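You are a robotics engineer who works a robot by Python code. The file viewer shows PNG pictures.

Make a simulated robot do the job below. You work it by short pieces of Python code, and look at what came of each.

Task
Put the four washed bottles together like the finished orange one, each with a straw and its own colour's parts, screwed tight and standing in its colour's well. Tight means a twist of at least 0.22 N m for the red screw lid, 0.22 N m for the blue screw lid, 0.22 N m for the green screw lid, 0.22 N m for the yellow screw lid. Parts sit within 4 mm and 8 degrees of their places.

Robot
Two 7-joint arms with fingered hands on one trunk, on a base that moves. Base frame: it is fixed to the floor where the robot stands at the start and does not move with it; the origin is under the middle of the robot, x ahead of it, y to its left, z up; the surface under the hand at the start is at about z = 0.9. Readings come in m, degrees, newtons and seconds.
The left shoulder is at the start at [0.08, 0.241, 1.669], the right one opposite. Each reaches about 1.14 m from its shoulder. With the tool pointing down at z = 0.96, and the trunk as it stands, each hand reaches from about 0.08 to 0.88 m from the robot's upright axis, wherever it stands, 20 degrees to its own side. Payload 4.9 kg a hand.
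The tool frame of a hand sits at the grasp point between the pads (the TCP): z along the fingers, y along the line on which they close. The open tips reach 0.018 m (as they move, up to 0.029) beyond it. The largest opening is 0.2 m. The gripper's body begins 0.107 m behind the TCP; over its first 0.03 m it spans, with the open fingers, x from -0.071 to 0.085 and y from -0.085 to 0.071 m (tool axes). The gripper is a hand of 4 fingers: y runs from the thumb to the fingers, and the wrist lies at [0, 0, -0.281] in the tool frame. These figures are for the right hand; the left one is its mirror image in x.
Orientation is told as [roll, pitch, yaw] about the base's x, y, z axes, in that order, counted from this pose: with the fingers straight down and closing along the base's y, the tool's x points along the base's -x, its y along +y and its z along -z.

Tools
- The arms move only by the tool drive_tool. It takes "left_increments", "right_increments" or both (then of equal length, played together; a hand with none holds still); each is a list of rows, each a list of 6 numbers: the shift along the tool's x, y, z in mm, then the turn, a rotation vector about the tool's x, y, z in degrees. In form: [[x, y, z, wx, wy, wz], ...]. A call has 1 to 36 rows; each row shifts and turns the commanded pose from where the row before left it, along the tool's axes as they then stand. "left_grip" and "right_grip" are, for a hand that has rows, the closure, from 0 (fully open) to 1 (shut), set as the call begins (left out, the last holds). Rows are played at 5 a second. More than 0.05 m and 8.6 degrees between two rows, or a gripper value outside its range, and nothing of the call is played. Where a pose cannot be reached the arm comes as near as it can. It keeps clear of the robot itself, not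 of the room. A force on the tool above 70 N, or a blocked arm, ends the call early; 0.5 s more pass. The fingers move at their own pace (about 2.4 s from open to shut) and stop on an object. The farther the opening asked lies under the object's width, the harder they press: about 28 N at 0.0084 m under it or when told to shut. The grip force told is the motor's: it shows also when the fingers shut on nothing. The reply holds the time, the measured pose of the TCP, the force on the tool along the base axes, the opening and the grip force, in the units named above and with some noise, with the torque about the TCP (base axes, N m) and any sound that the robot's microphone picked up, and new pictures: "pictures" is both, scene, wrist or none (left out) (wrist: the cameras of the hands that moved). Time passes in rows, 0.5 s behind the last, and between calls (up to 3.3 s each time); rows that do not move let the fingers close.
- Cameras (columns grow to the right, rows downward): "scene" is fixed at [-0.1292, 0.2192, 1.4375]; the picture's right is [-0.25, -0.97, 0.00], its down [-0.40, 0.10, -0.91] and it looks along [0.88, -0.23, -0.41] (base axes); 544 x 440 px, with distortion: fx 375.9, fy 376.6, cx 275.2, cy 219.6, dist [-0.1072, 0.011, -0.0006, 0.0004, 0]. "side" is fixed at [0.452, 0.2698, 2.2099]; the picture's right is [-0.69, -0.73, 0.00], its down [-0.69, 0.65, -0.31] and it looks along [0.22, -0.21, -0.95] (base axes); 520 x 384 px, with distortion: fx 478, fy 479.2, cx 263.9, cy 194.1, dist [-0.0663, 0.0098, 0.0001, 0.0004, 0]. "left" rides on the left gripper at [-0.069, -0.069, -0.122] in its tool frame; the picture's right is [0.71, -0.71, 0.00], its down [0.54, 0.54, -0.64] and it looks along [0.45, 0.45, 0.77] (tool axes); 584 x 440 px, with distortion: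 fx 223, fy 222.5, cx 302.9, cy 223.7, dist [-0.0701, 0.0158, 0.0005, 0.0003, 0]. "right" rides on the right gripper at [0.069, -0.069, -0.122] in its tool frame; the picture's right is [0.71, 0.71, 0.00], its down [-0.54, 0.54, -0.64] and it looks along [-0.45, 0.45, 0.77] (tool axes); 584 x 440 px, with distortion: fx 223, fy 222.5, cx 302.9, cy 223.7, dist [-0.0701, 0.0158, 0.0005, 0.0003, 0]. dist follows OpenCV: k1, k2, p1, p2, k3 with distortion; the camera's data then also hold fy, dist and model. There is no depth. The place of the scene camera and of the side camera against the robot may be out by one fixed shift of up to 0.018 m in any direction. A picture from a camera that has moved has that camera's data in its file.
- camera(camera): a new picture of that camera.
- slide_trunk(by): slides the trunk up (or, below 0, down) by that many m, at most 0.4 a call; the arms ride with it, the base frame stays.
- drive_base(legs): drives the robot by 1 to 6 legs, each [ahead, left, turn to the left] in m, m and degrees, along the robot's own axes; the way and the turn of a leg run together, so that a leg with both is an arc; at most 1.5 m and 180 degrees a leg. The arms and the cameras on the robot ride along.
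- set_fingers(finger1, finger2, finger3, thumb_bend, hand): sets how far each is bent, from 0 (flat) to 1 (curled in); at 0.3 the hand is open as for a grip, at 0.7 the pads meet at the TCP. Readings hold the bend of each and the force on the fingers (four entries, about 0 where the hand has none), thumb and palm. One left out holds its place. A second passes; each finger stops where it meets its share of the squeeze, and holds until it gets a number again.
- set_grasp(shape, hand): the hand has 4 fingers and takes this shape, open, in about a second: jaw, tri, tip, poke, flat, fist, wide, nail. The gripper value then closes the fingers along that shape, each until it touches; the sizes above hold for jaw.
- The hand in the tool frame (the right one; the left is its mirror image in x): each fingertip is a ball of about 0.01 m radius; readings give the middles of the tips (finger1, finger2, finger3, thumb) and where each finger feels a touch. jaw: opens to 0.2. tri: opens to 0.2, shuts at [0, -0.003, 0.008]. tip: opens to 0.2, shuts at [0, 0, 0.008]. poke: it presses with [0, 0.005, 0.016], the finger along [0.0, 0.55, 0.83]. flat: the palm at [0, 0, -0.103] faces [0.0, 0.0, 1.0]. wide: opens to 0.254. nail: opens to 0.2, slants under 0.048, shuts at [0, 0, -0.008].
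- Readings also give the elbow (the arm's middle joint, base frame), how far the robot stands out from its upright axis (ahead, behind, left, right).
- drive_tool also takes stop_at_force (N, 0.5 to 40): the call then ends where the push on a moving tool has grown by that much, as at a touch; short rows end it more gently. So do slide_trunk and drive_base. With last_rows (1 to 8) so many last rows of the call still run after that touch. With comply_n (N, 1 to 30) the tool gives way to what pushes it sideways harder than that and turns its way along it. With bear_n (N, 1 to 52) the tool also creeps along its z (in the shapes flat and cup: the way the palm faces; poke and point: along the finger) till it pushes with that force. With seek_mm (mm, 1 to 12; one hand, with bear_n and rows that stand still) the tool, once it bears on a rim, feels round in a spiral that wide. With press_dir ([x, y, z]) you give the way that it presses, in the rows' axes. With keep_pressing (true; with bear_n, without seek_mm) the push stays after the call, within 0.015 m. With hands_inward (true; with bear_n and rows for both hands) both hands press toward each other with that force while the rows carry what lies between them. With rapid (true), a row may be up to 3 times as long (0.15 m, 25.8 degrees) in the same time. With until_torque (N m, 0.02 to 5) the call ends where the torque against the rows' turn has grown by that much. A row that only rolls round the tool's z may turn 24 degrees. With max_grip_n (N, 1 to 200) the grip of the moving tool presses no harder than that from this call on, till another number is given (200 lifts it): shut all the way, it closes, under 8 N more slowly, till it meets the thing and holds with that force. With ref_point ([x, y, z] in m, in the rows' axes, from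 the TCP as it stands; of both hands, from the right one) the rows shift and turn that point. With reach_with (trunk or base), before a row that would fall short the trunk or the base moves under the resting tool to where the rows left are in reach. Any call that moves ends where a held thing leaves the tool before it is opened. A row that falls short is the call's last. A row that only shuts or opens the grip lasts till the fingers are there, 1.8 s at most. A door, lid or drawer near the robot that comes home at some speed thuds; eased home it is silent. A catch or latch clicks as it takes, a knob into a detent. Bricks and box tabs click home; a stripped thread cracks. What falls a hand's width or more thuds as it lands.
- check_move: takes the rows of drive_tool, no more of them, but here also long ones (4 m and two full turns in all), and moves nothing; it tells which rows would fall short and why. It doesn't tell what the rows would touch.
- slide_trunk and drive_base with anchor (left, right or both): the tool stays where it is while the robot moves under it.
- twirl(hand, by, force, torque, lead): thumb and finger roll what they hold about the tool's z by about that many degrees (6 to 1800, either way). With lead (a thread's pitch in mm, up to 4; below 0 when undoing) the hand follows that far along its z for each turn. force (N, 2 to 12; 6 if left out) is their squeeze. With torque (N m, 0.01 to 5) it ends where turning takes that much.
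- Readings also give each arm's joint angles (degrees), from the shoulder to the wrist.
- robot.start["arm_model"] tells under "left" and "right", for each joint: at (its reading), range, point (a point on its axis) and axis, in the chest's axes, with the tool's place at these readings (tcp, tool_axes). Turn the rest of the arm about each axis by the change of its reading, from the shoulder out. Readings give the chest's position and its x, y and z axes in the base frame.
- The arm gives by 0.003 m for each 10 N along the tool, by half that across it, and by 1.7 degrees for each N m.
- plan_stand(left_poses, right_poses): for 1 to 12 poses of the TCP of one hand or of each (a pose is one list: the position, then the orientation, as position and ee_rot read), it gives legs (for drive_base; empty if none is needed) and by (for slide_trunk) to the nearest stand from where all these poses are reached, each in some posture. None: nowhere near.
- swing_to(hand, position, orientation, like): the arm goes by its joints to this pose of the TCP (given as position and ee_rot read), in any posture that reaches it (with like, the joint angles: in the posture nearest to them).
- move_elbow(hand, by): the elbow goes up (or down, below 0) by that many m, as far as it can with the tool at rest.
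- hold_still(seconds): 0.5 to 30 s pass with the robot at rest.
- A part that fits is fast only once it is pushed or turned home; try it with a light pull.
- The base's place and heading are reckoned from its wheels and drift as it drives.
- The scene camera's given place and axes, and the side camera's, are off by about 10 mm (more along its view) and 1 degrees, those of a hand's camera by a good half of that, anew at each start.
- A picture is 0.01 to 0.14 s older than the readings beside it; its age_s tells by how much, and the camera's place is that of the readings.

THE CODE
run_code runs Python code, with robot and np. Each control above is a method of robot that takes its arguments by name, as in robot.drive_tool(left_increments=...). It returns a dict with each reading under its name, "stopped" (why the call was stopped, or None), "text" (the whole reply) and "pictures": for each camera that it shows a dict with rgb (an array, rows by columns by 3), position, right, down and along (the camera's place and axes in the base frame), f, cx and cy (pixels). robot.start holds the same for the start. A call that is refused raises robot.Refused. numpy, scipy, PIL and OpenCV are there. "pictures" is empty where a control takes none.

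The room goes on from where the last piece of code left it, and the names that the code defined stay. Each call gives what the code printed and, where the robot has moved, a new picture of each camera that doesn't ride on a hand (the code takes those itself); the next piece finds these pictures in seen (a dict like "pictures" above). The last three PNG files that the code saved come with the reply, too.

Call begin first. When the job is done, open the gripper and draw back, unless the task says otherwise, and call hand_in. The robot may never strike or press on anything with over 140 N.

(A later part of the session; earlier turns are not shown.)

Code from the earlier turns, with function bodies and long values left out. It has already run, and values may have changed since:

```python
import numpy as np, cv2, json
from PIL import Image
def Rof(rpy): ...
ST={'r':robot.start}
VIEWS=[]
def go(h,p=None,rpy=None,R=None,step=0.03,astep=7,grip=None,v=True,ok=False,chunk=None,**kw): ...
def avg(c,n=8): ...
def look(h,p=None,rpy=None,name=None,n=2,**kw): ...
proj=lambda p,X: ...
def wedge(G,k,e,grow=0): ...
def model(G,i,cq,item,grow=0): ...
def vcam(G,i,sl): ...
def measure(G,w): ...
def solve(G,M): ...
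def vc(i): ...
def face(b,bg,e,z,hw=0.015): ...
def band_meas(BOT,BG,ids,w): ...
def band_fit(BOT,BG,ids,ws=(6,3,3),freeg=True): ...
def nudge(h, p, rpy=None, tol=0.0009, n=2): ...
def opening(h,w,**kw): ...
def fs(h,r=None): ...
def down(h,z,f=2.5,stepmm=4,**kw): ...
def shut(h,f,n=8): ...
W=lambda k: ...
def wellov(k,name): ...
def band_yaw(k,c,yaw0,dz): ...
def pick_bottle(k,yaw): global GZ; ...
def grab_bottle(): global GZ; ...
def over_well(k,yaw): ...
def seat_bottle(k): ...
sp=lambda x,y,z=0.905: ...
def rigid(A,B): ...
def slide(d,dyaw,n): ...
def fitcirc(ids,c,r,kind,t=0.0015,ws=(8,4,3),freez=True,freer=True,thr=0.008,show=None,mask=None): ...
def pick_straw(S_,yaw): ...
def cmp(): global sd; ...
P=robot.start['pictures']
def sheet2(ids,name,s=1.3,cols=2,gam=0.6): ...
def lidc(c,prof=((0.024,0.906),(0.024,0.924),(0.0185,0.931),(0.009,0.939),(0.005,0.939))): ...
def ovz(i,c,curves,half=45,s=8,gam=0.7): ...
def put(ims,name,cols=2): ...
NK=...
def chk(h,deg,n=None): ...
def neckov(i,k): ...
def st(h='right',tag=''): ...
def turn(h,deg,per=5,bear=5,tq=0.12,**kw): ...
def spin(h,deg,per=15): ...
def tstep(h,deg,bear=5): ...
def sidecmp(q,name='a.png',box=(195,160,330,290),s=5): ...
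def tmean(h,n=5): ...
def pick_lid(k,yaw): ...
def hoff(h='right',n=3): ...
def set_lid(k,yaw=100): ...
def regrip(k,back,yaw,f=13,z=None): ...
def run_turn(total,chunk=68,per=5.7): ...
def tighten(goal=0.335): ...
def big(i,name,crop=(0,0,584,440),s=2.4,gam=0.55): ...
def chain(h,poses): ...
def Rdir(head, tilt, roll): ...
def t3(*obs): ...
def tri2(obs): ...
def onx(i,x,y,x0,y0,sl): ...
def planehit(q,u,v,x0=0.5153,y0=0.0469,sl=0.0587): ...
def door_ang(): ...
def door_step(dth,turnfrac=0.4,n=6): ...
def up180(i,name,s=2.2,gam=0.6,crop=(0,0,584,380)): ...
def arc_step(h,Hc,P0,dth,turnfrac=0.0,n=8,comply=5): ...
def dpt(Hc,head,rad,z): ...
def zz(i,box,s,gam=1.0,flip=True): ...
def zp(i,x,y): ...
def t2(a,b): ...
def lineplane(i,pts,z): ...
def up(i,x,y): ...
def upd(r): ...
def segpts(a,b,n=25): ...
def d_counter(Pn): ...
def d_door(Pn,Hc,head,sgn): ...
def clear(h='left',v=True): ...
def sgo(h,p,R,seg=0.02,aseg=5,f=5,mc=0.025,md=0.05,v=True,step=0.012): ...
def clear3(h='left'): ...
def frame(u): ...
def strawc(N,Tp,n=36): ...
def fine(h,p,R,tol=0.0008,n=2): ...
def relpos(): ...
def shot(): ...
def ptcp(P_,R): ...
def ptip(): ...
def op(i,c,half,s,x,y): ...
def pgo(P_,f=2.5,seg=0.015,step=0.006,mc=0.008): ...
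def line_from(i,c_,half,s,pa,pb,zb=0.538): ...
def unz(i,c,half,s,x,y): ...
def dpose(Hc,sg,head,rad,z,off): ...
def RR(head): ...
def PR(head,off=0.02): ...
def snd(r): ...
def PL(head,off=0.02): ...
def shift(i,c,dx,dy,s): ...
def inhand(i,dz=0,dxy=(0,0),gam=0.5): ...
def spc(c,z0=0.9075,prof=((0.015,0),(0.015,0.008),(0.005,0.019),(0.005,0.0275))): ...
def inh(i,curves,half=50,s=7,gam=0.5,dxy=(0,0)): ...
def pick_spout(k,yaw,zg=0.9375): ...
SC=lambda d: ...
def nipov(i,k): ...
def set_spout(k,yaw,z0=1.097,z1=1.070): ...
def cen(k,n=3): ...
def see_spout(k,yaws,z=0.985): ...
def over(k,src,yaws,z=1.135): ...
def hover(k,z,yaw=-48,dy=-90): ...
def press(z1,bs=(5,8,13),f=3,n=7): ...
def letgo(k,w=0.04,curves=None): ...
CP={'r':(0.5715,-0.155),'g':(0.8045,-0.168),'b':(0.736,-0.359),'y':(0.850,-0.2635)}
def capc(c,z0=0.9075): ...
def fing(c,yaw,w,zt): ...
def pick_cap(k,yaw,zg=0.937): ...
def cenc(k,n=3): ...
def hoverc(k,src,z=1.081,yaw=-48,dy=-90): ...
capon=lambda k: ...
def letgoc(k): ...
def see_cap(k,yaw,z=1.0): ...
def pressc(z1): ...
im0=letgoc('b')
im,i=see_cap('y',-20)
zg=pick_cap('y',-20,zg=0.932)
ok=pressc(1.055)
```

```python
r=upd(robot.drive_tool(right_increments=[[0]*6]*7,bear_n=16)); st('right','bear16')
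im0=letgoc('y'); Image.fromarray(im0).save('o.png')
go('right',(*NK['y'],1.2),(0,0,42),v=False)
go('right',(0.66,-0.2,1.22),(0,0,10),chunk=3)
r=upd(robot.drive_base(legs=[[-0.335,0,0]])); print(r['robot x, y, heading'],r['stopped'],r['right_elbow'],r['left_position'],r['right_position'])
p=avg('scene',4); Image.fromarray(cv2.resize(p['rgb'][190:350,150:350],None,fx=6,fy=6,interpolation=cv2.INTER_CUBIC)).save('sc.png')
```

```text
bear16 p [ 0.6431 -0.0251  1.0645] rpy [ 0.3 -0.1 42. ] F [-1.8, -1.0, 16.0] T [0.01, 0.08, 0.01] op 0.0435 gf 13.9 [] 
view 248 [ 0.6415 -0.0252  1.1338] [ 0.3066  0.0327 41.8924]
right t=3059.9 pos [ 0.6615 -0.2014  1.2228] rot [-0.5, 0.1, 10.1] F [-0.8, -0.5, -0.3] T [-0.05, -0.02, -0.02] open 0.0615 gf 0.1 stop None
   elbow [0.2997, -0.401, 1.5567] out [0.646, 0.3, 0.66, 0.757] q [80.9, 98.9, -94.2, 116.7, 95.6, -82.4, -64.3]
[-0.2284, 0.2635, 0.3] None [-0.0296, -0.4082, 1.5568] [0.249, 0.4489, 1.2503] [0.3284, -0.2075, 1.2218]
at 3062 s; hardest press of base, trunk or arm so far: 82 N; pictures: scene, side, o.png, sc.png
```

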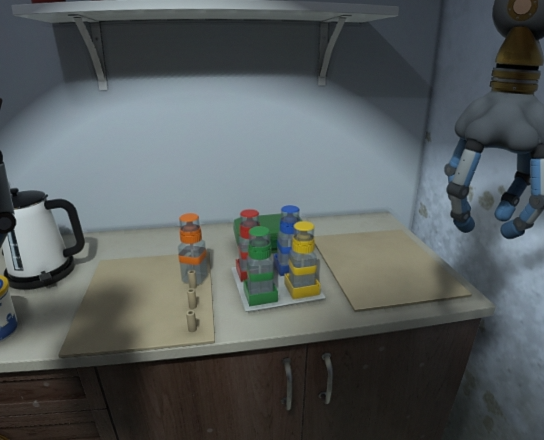

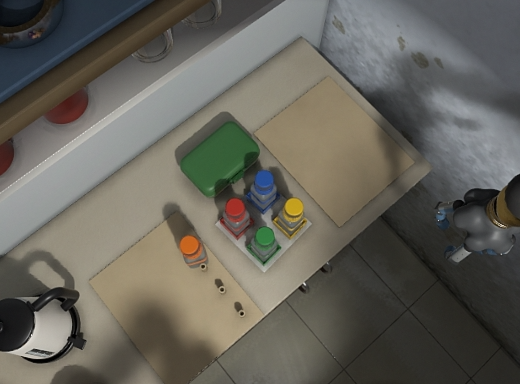

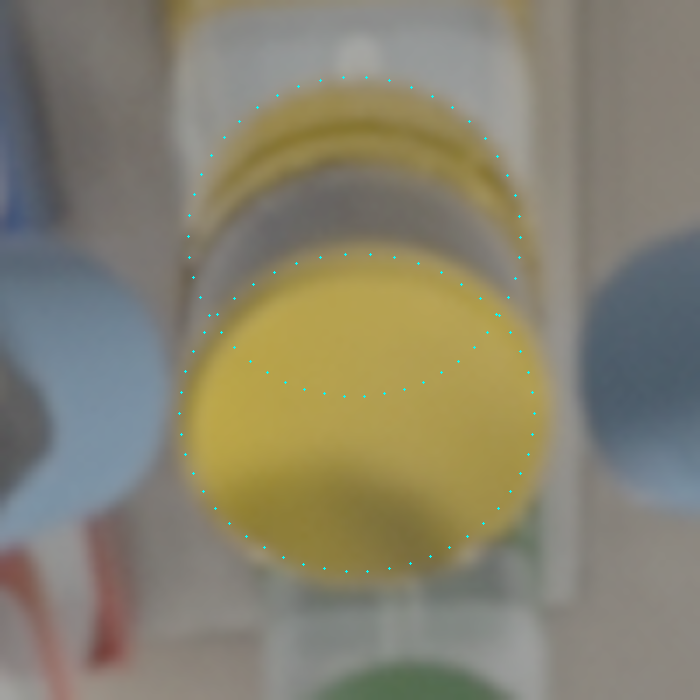

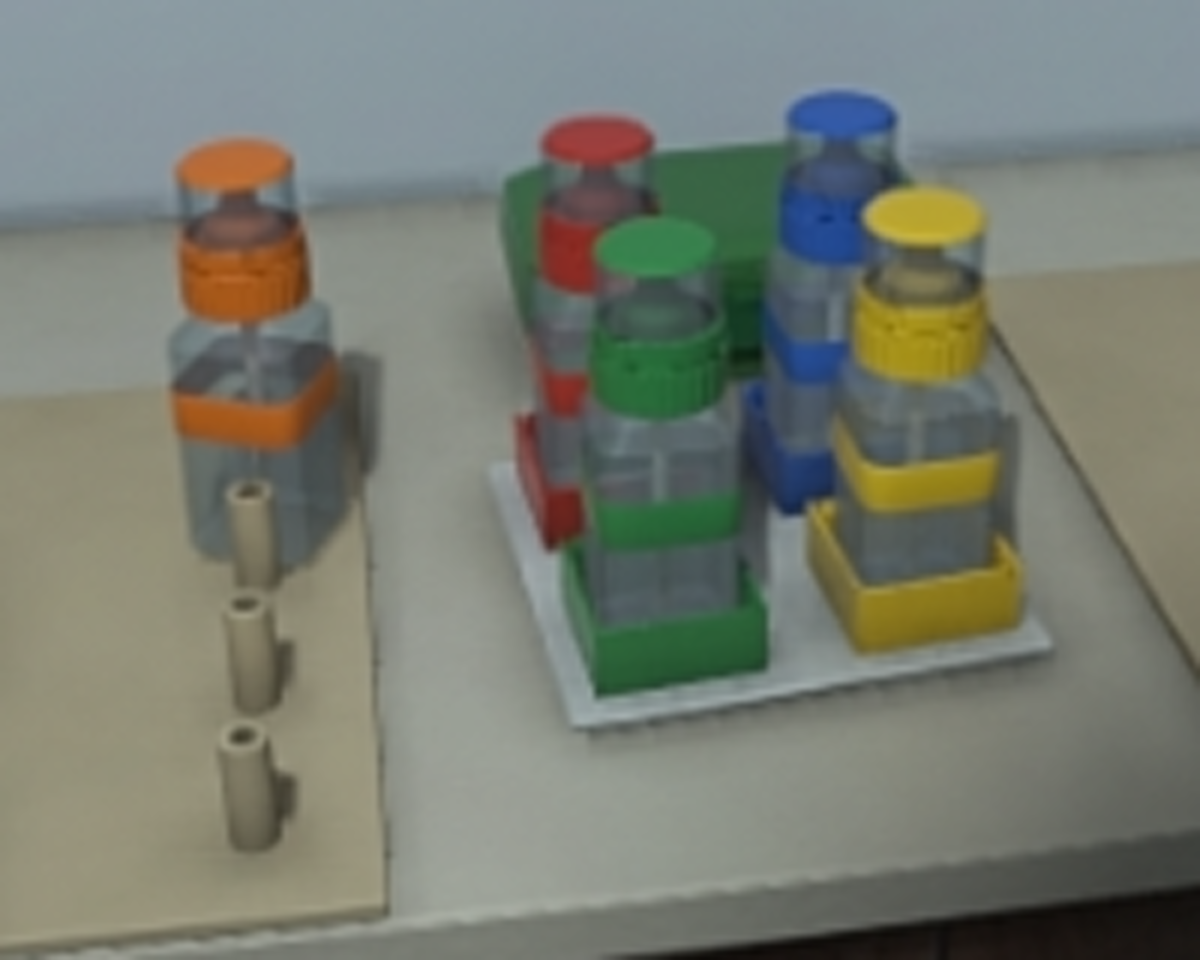

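```python
for c in ('scene','side'):
    p=avg(c,4); a=np.asarray(P[c]['rgb']); b=p['rgb']
    g=lambda x:(255*(x/255.)**0.7).astype(np.uint8)
    Image.fromarray(cv2.resize(np.hstack([g(a),g(b)]),None,fx=1.8,fy=1.8,interpolation=cv2.INTER_CUBIC)).save('cmp_'+c+'.png')
opening('left',0.14,max_grip_n=200)
print(chain('left',[((0.36,0.2,1.25),Rdir(10,45,120)),((0.44,0.0,1.18),Rdir(10,75,145))])[:200])
```

```text
every row is in reach
left fingertips at the last pose, as now bent (base frame): [[0.424, 0.055, 1.123], [0.444, -0.056, 1.122], [0.472, -0.051, 1.232], [0.452, 0.061, 1.232]]
at 3064 s; hardest press of base, trunk or arm so far: 82 N; pictures: scene, side, cmp_scene.png, cmp_side.png
```

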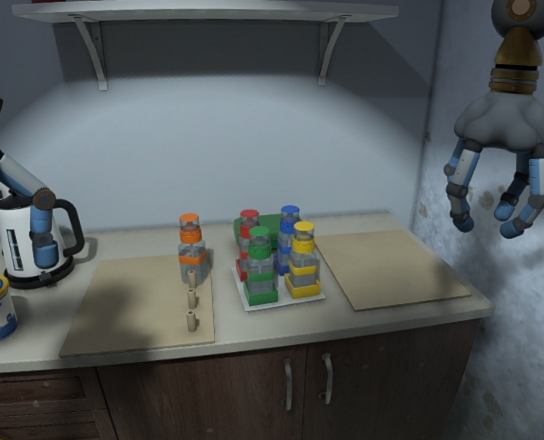

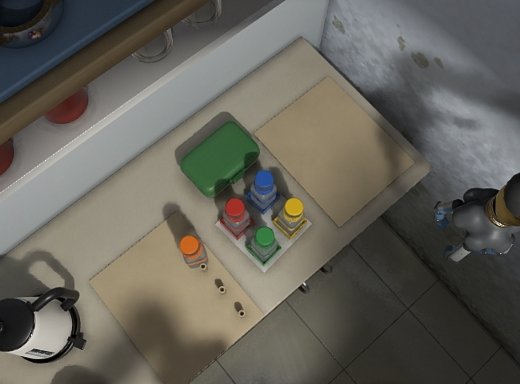

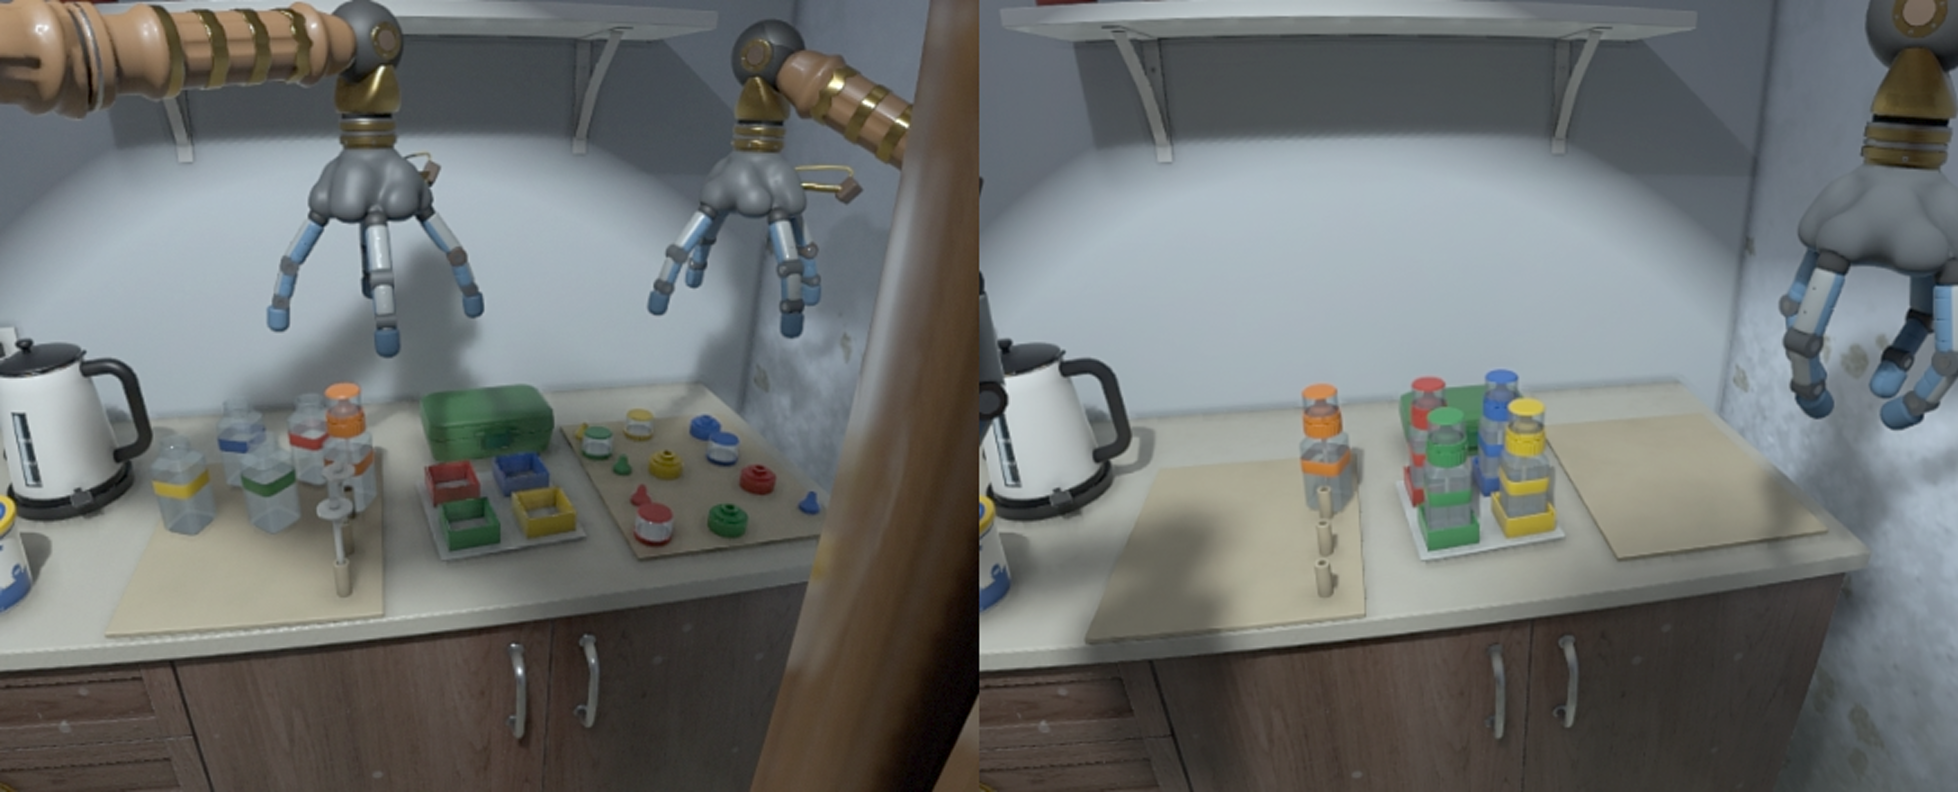

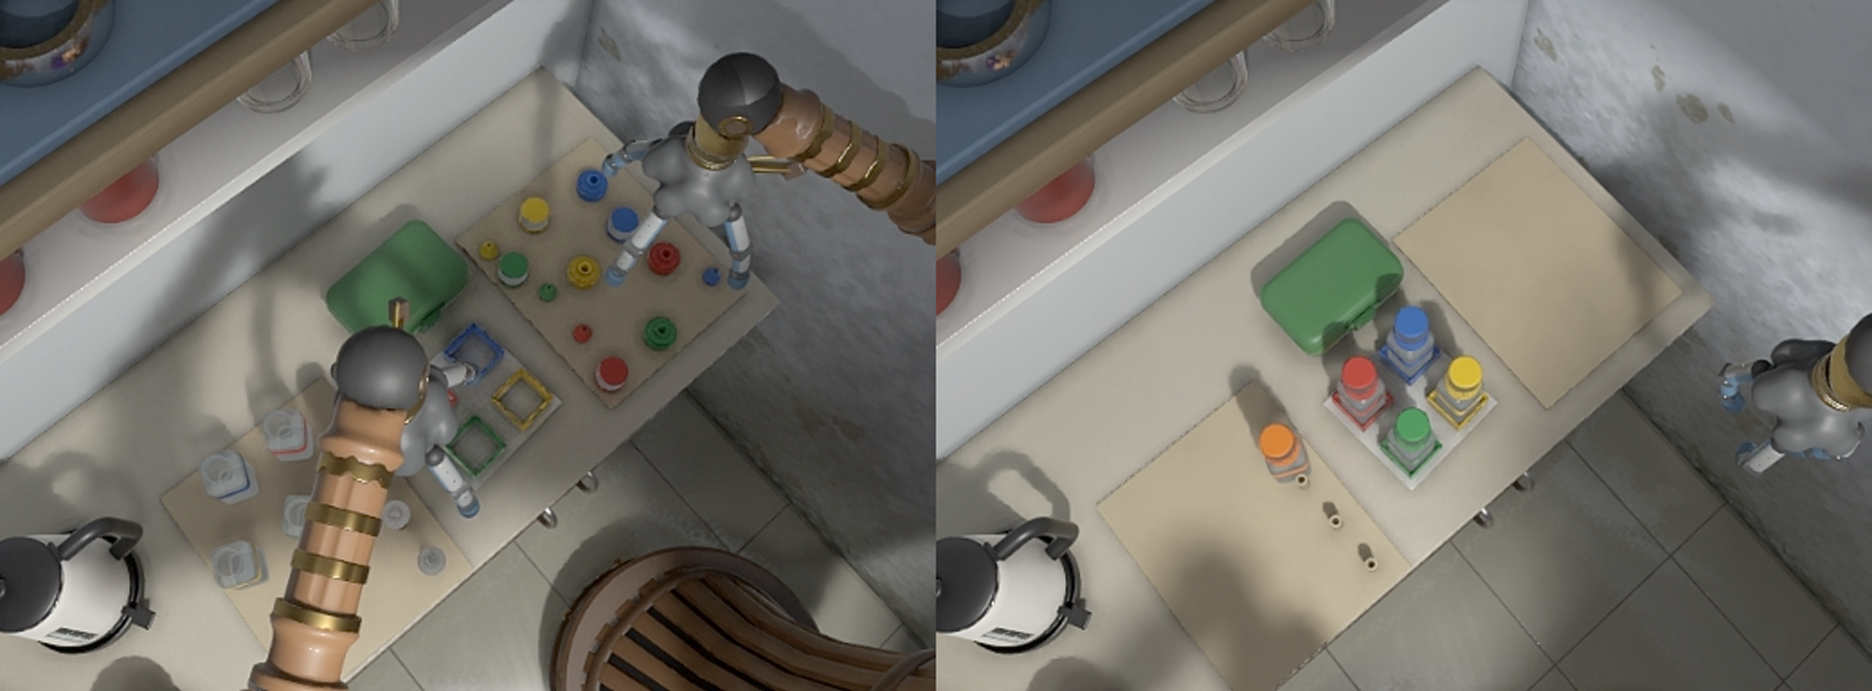

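```python
go('right',(0.36,-0.30,1.22),(0,0,10),chunk=2,v=False)
sgo('left',(0.36,0.2,1.25),Rdir(10,45,120),seg=0.04,aseg=10,f=None)
sgo('left',(0.50,0.085,1.14),Rdir(12,76,147),seg=0.03,aseg=8,f=None)
q=look('left',n=5); i=len(VIEWS)-1
im=np.asarray(VIEWS[i]['rgb'],float); im=(255*(im/255)**0.7).astype(np.uint8)
Image.fromarray(cv2.resize(np.ascontiguousarray(np.rot90(im[0:330,90:330])),None,fx=5,fy=5,interpolation=cv2.INTER_CUBIC)).save('l.png')
```

```text
[0.3571 0.1996 1.2507] clear {'ctr': (0.402, 'hand'), 'dL': (0.444, 'hand'), 'dR': (0.472, 'hand')} elb [0.287  0.5491 1.5485] q [10.9, 99.5, -100.8, 127.5, -125.7, 102.9, 145.3]
[0.5006 0.0858 1.1395] clear {'ctr': (0.203, 'hand'), 'dL': (0.247, 'hand'), 'dR': (0.252, 'hand')} elb [0.2756 0.3883 1.4198] q [-10.8, 84.4, -120.1, 90.4, -161.1, 104.4, 171.5]
view 249 [0.5001 0.0873 1.1396] [-70.5921  43.1869 115.4461]
at 3087 s; hardest press of base, trunk or arm so far: 82 N; pictures: scene, side, l.png
```

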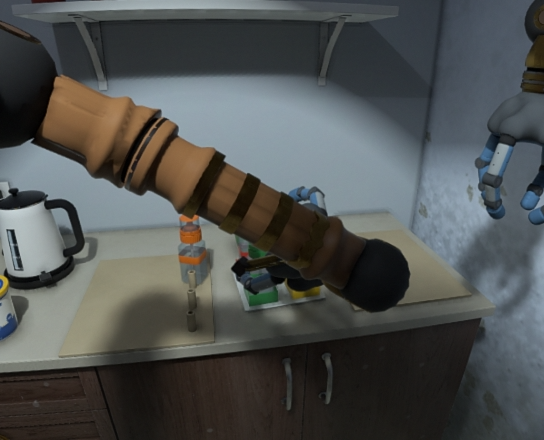

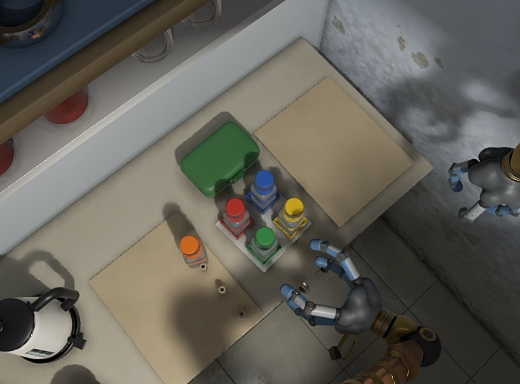

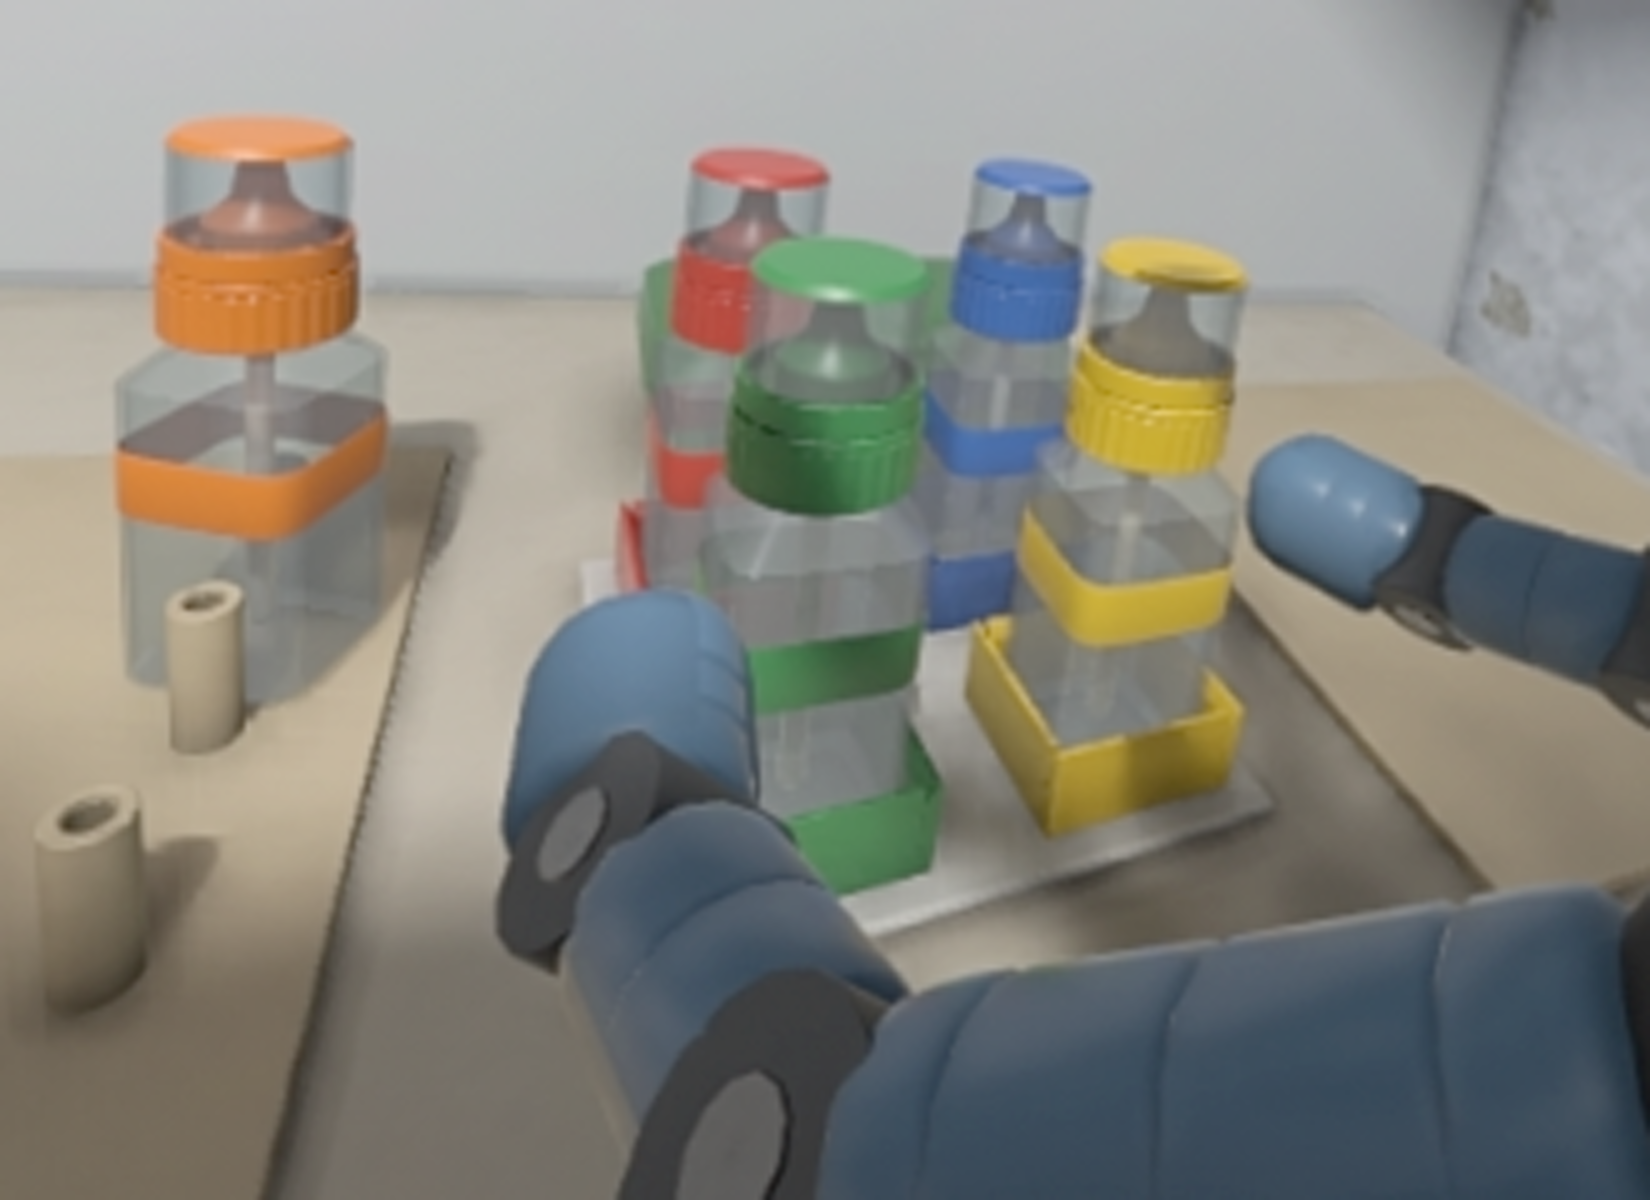

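```python
sgo('left',(0.36,0.2,1.25),Rdir(10,45,120),seg=0.04,aseg=10,f=None)
sgo('left',(0.26,0.48,1.28),Rof((0,0,70)),seg=0.04,aseg=10,f=None)
go('right',(0.30,-0.18,1.26),(0,0,10),chunk=2,v=False)
opening('left',0.19,max_grip_n=200); opening('right',0.19,max_grip_n=200)
r=upd(robot.hold_still(seconds=3)); print(r['left_position'],r['right_position'],r['left_opening'],r['right_opening'],r['right_elbow'],snd(r))
p=avg('scene',4); Image.fromarray(cv2.resize(p['rgb'][190:350,150:350],None,fx=5,fy=5,interpolation=cv2.INTER_CUBIC)).save('sc.png')
```

```text
[0.3605 0.1988 1.2488] clear {'ctr': (0.399, 'hand'), 'dL': (0.441, 'hand'), 'dR': (0.469, 'hand')} elb [0.2887 0.5433 1.5573] q [10.5, 99.7, -102.0, 127.1, -126.1, 101.7, 146.6]
[0.2605 0.4795 1.2801] clear {'ctr': (0.474, 'hand'), 'dL': (0.516, 'hand'), 'dR': (0.675, 'hand')} elb [0.0937 0.8665 1.5867] q [60.5, 102.4, -84.5, 133.3, -77.1, 85.3, 52.3]
[0.2603, 0.4807, 1.2787] [0.3004, -0.1825, 1.259] 0.1916 0.1898 [-0.0521, -0.406, 1.5763] []
at 3114 s; hardest press of base, trunk or arm so far: 82 N; pictures: scene, side, sc.png
```

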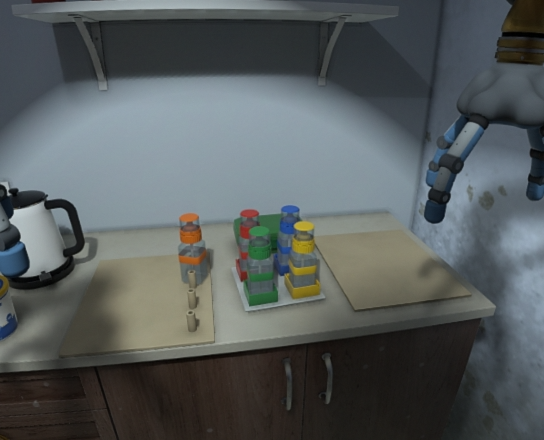

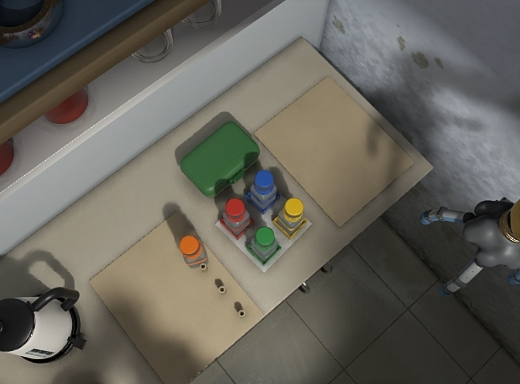

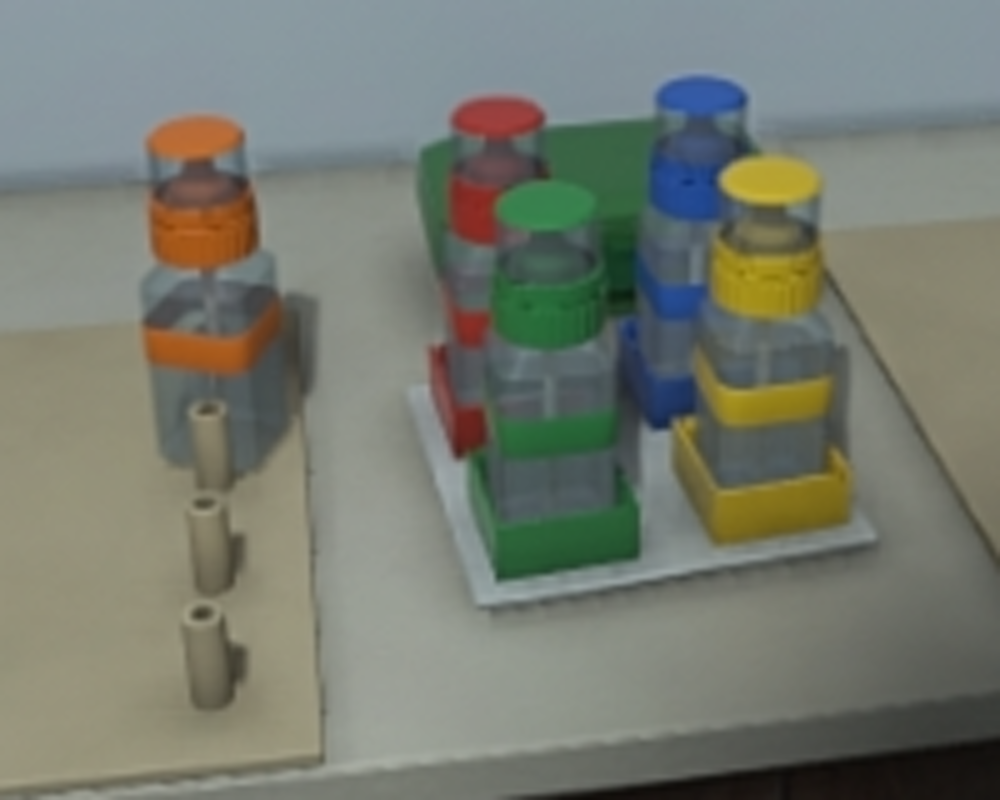

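Request:
hand_in()

```text
Handed in.
```

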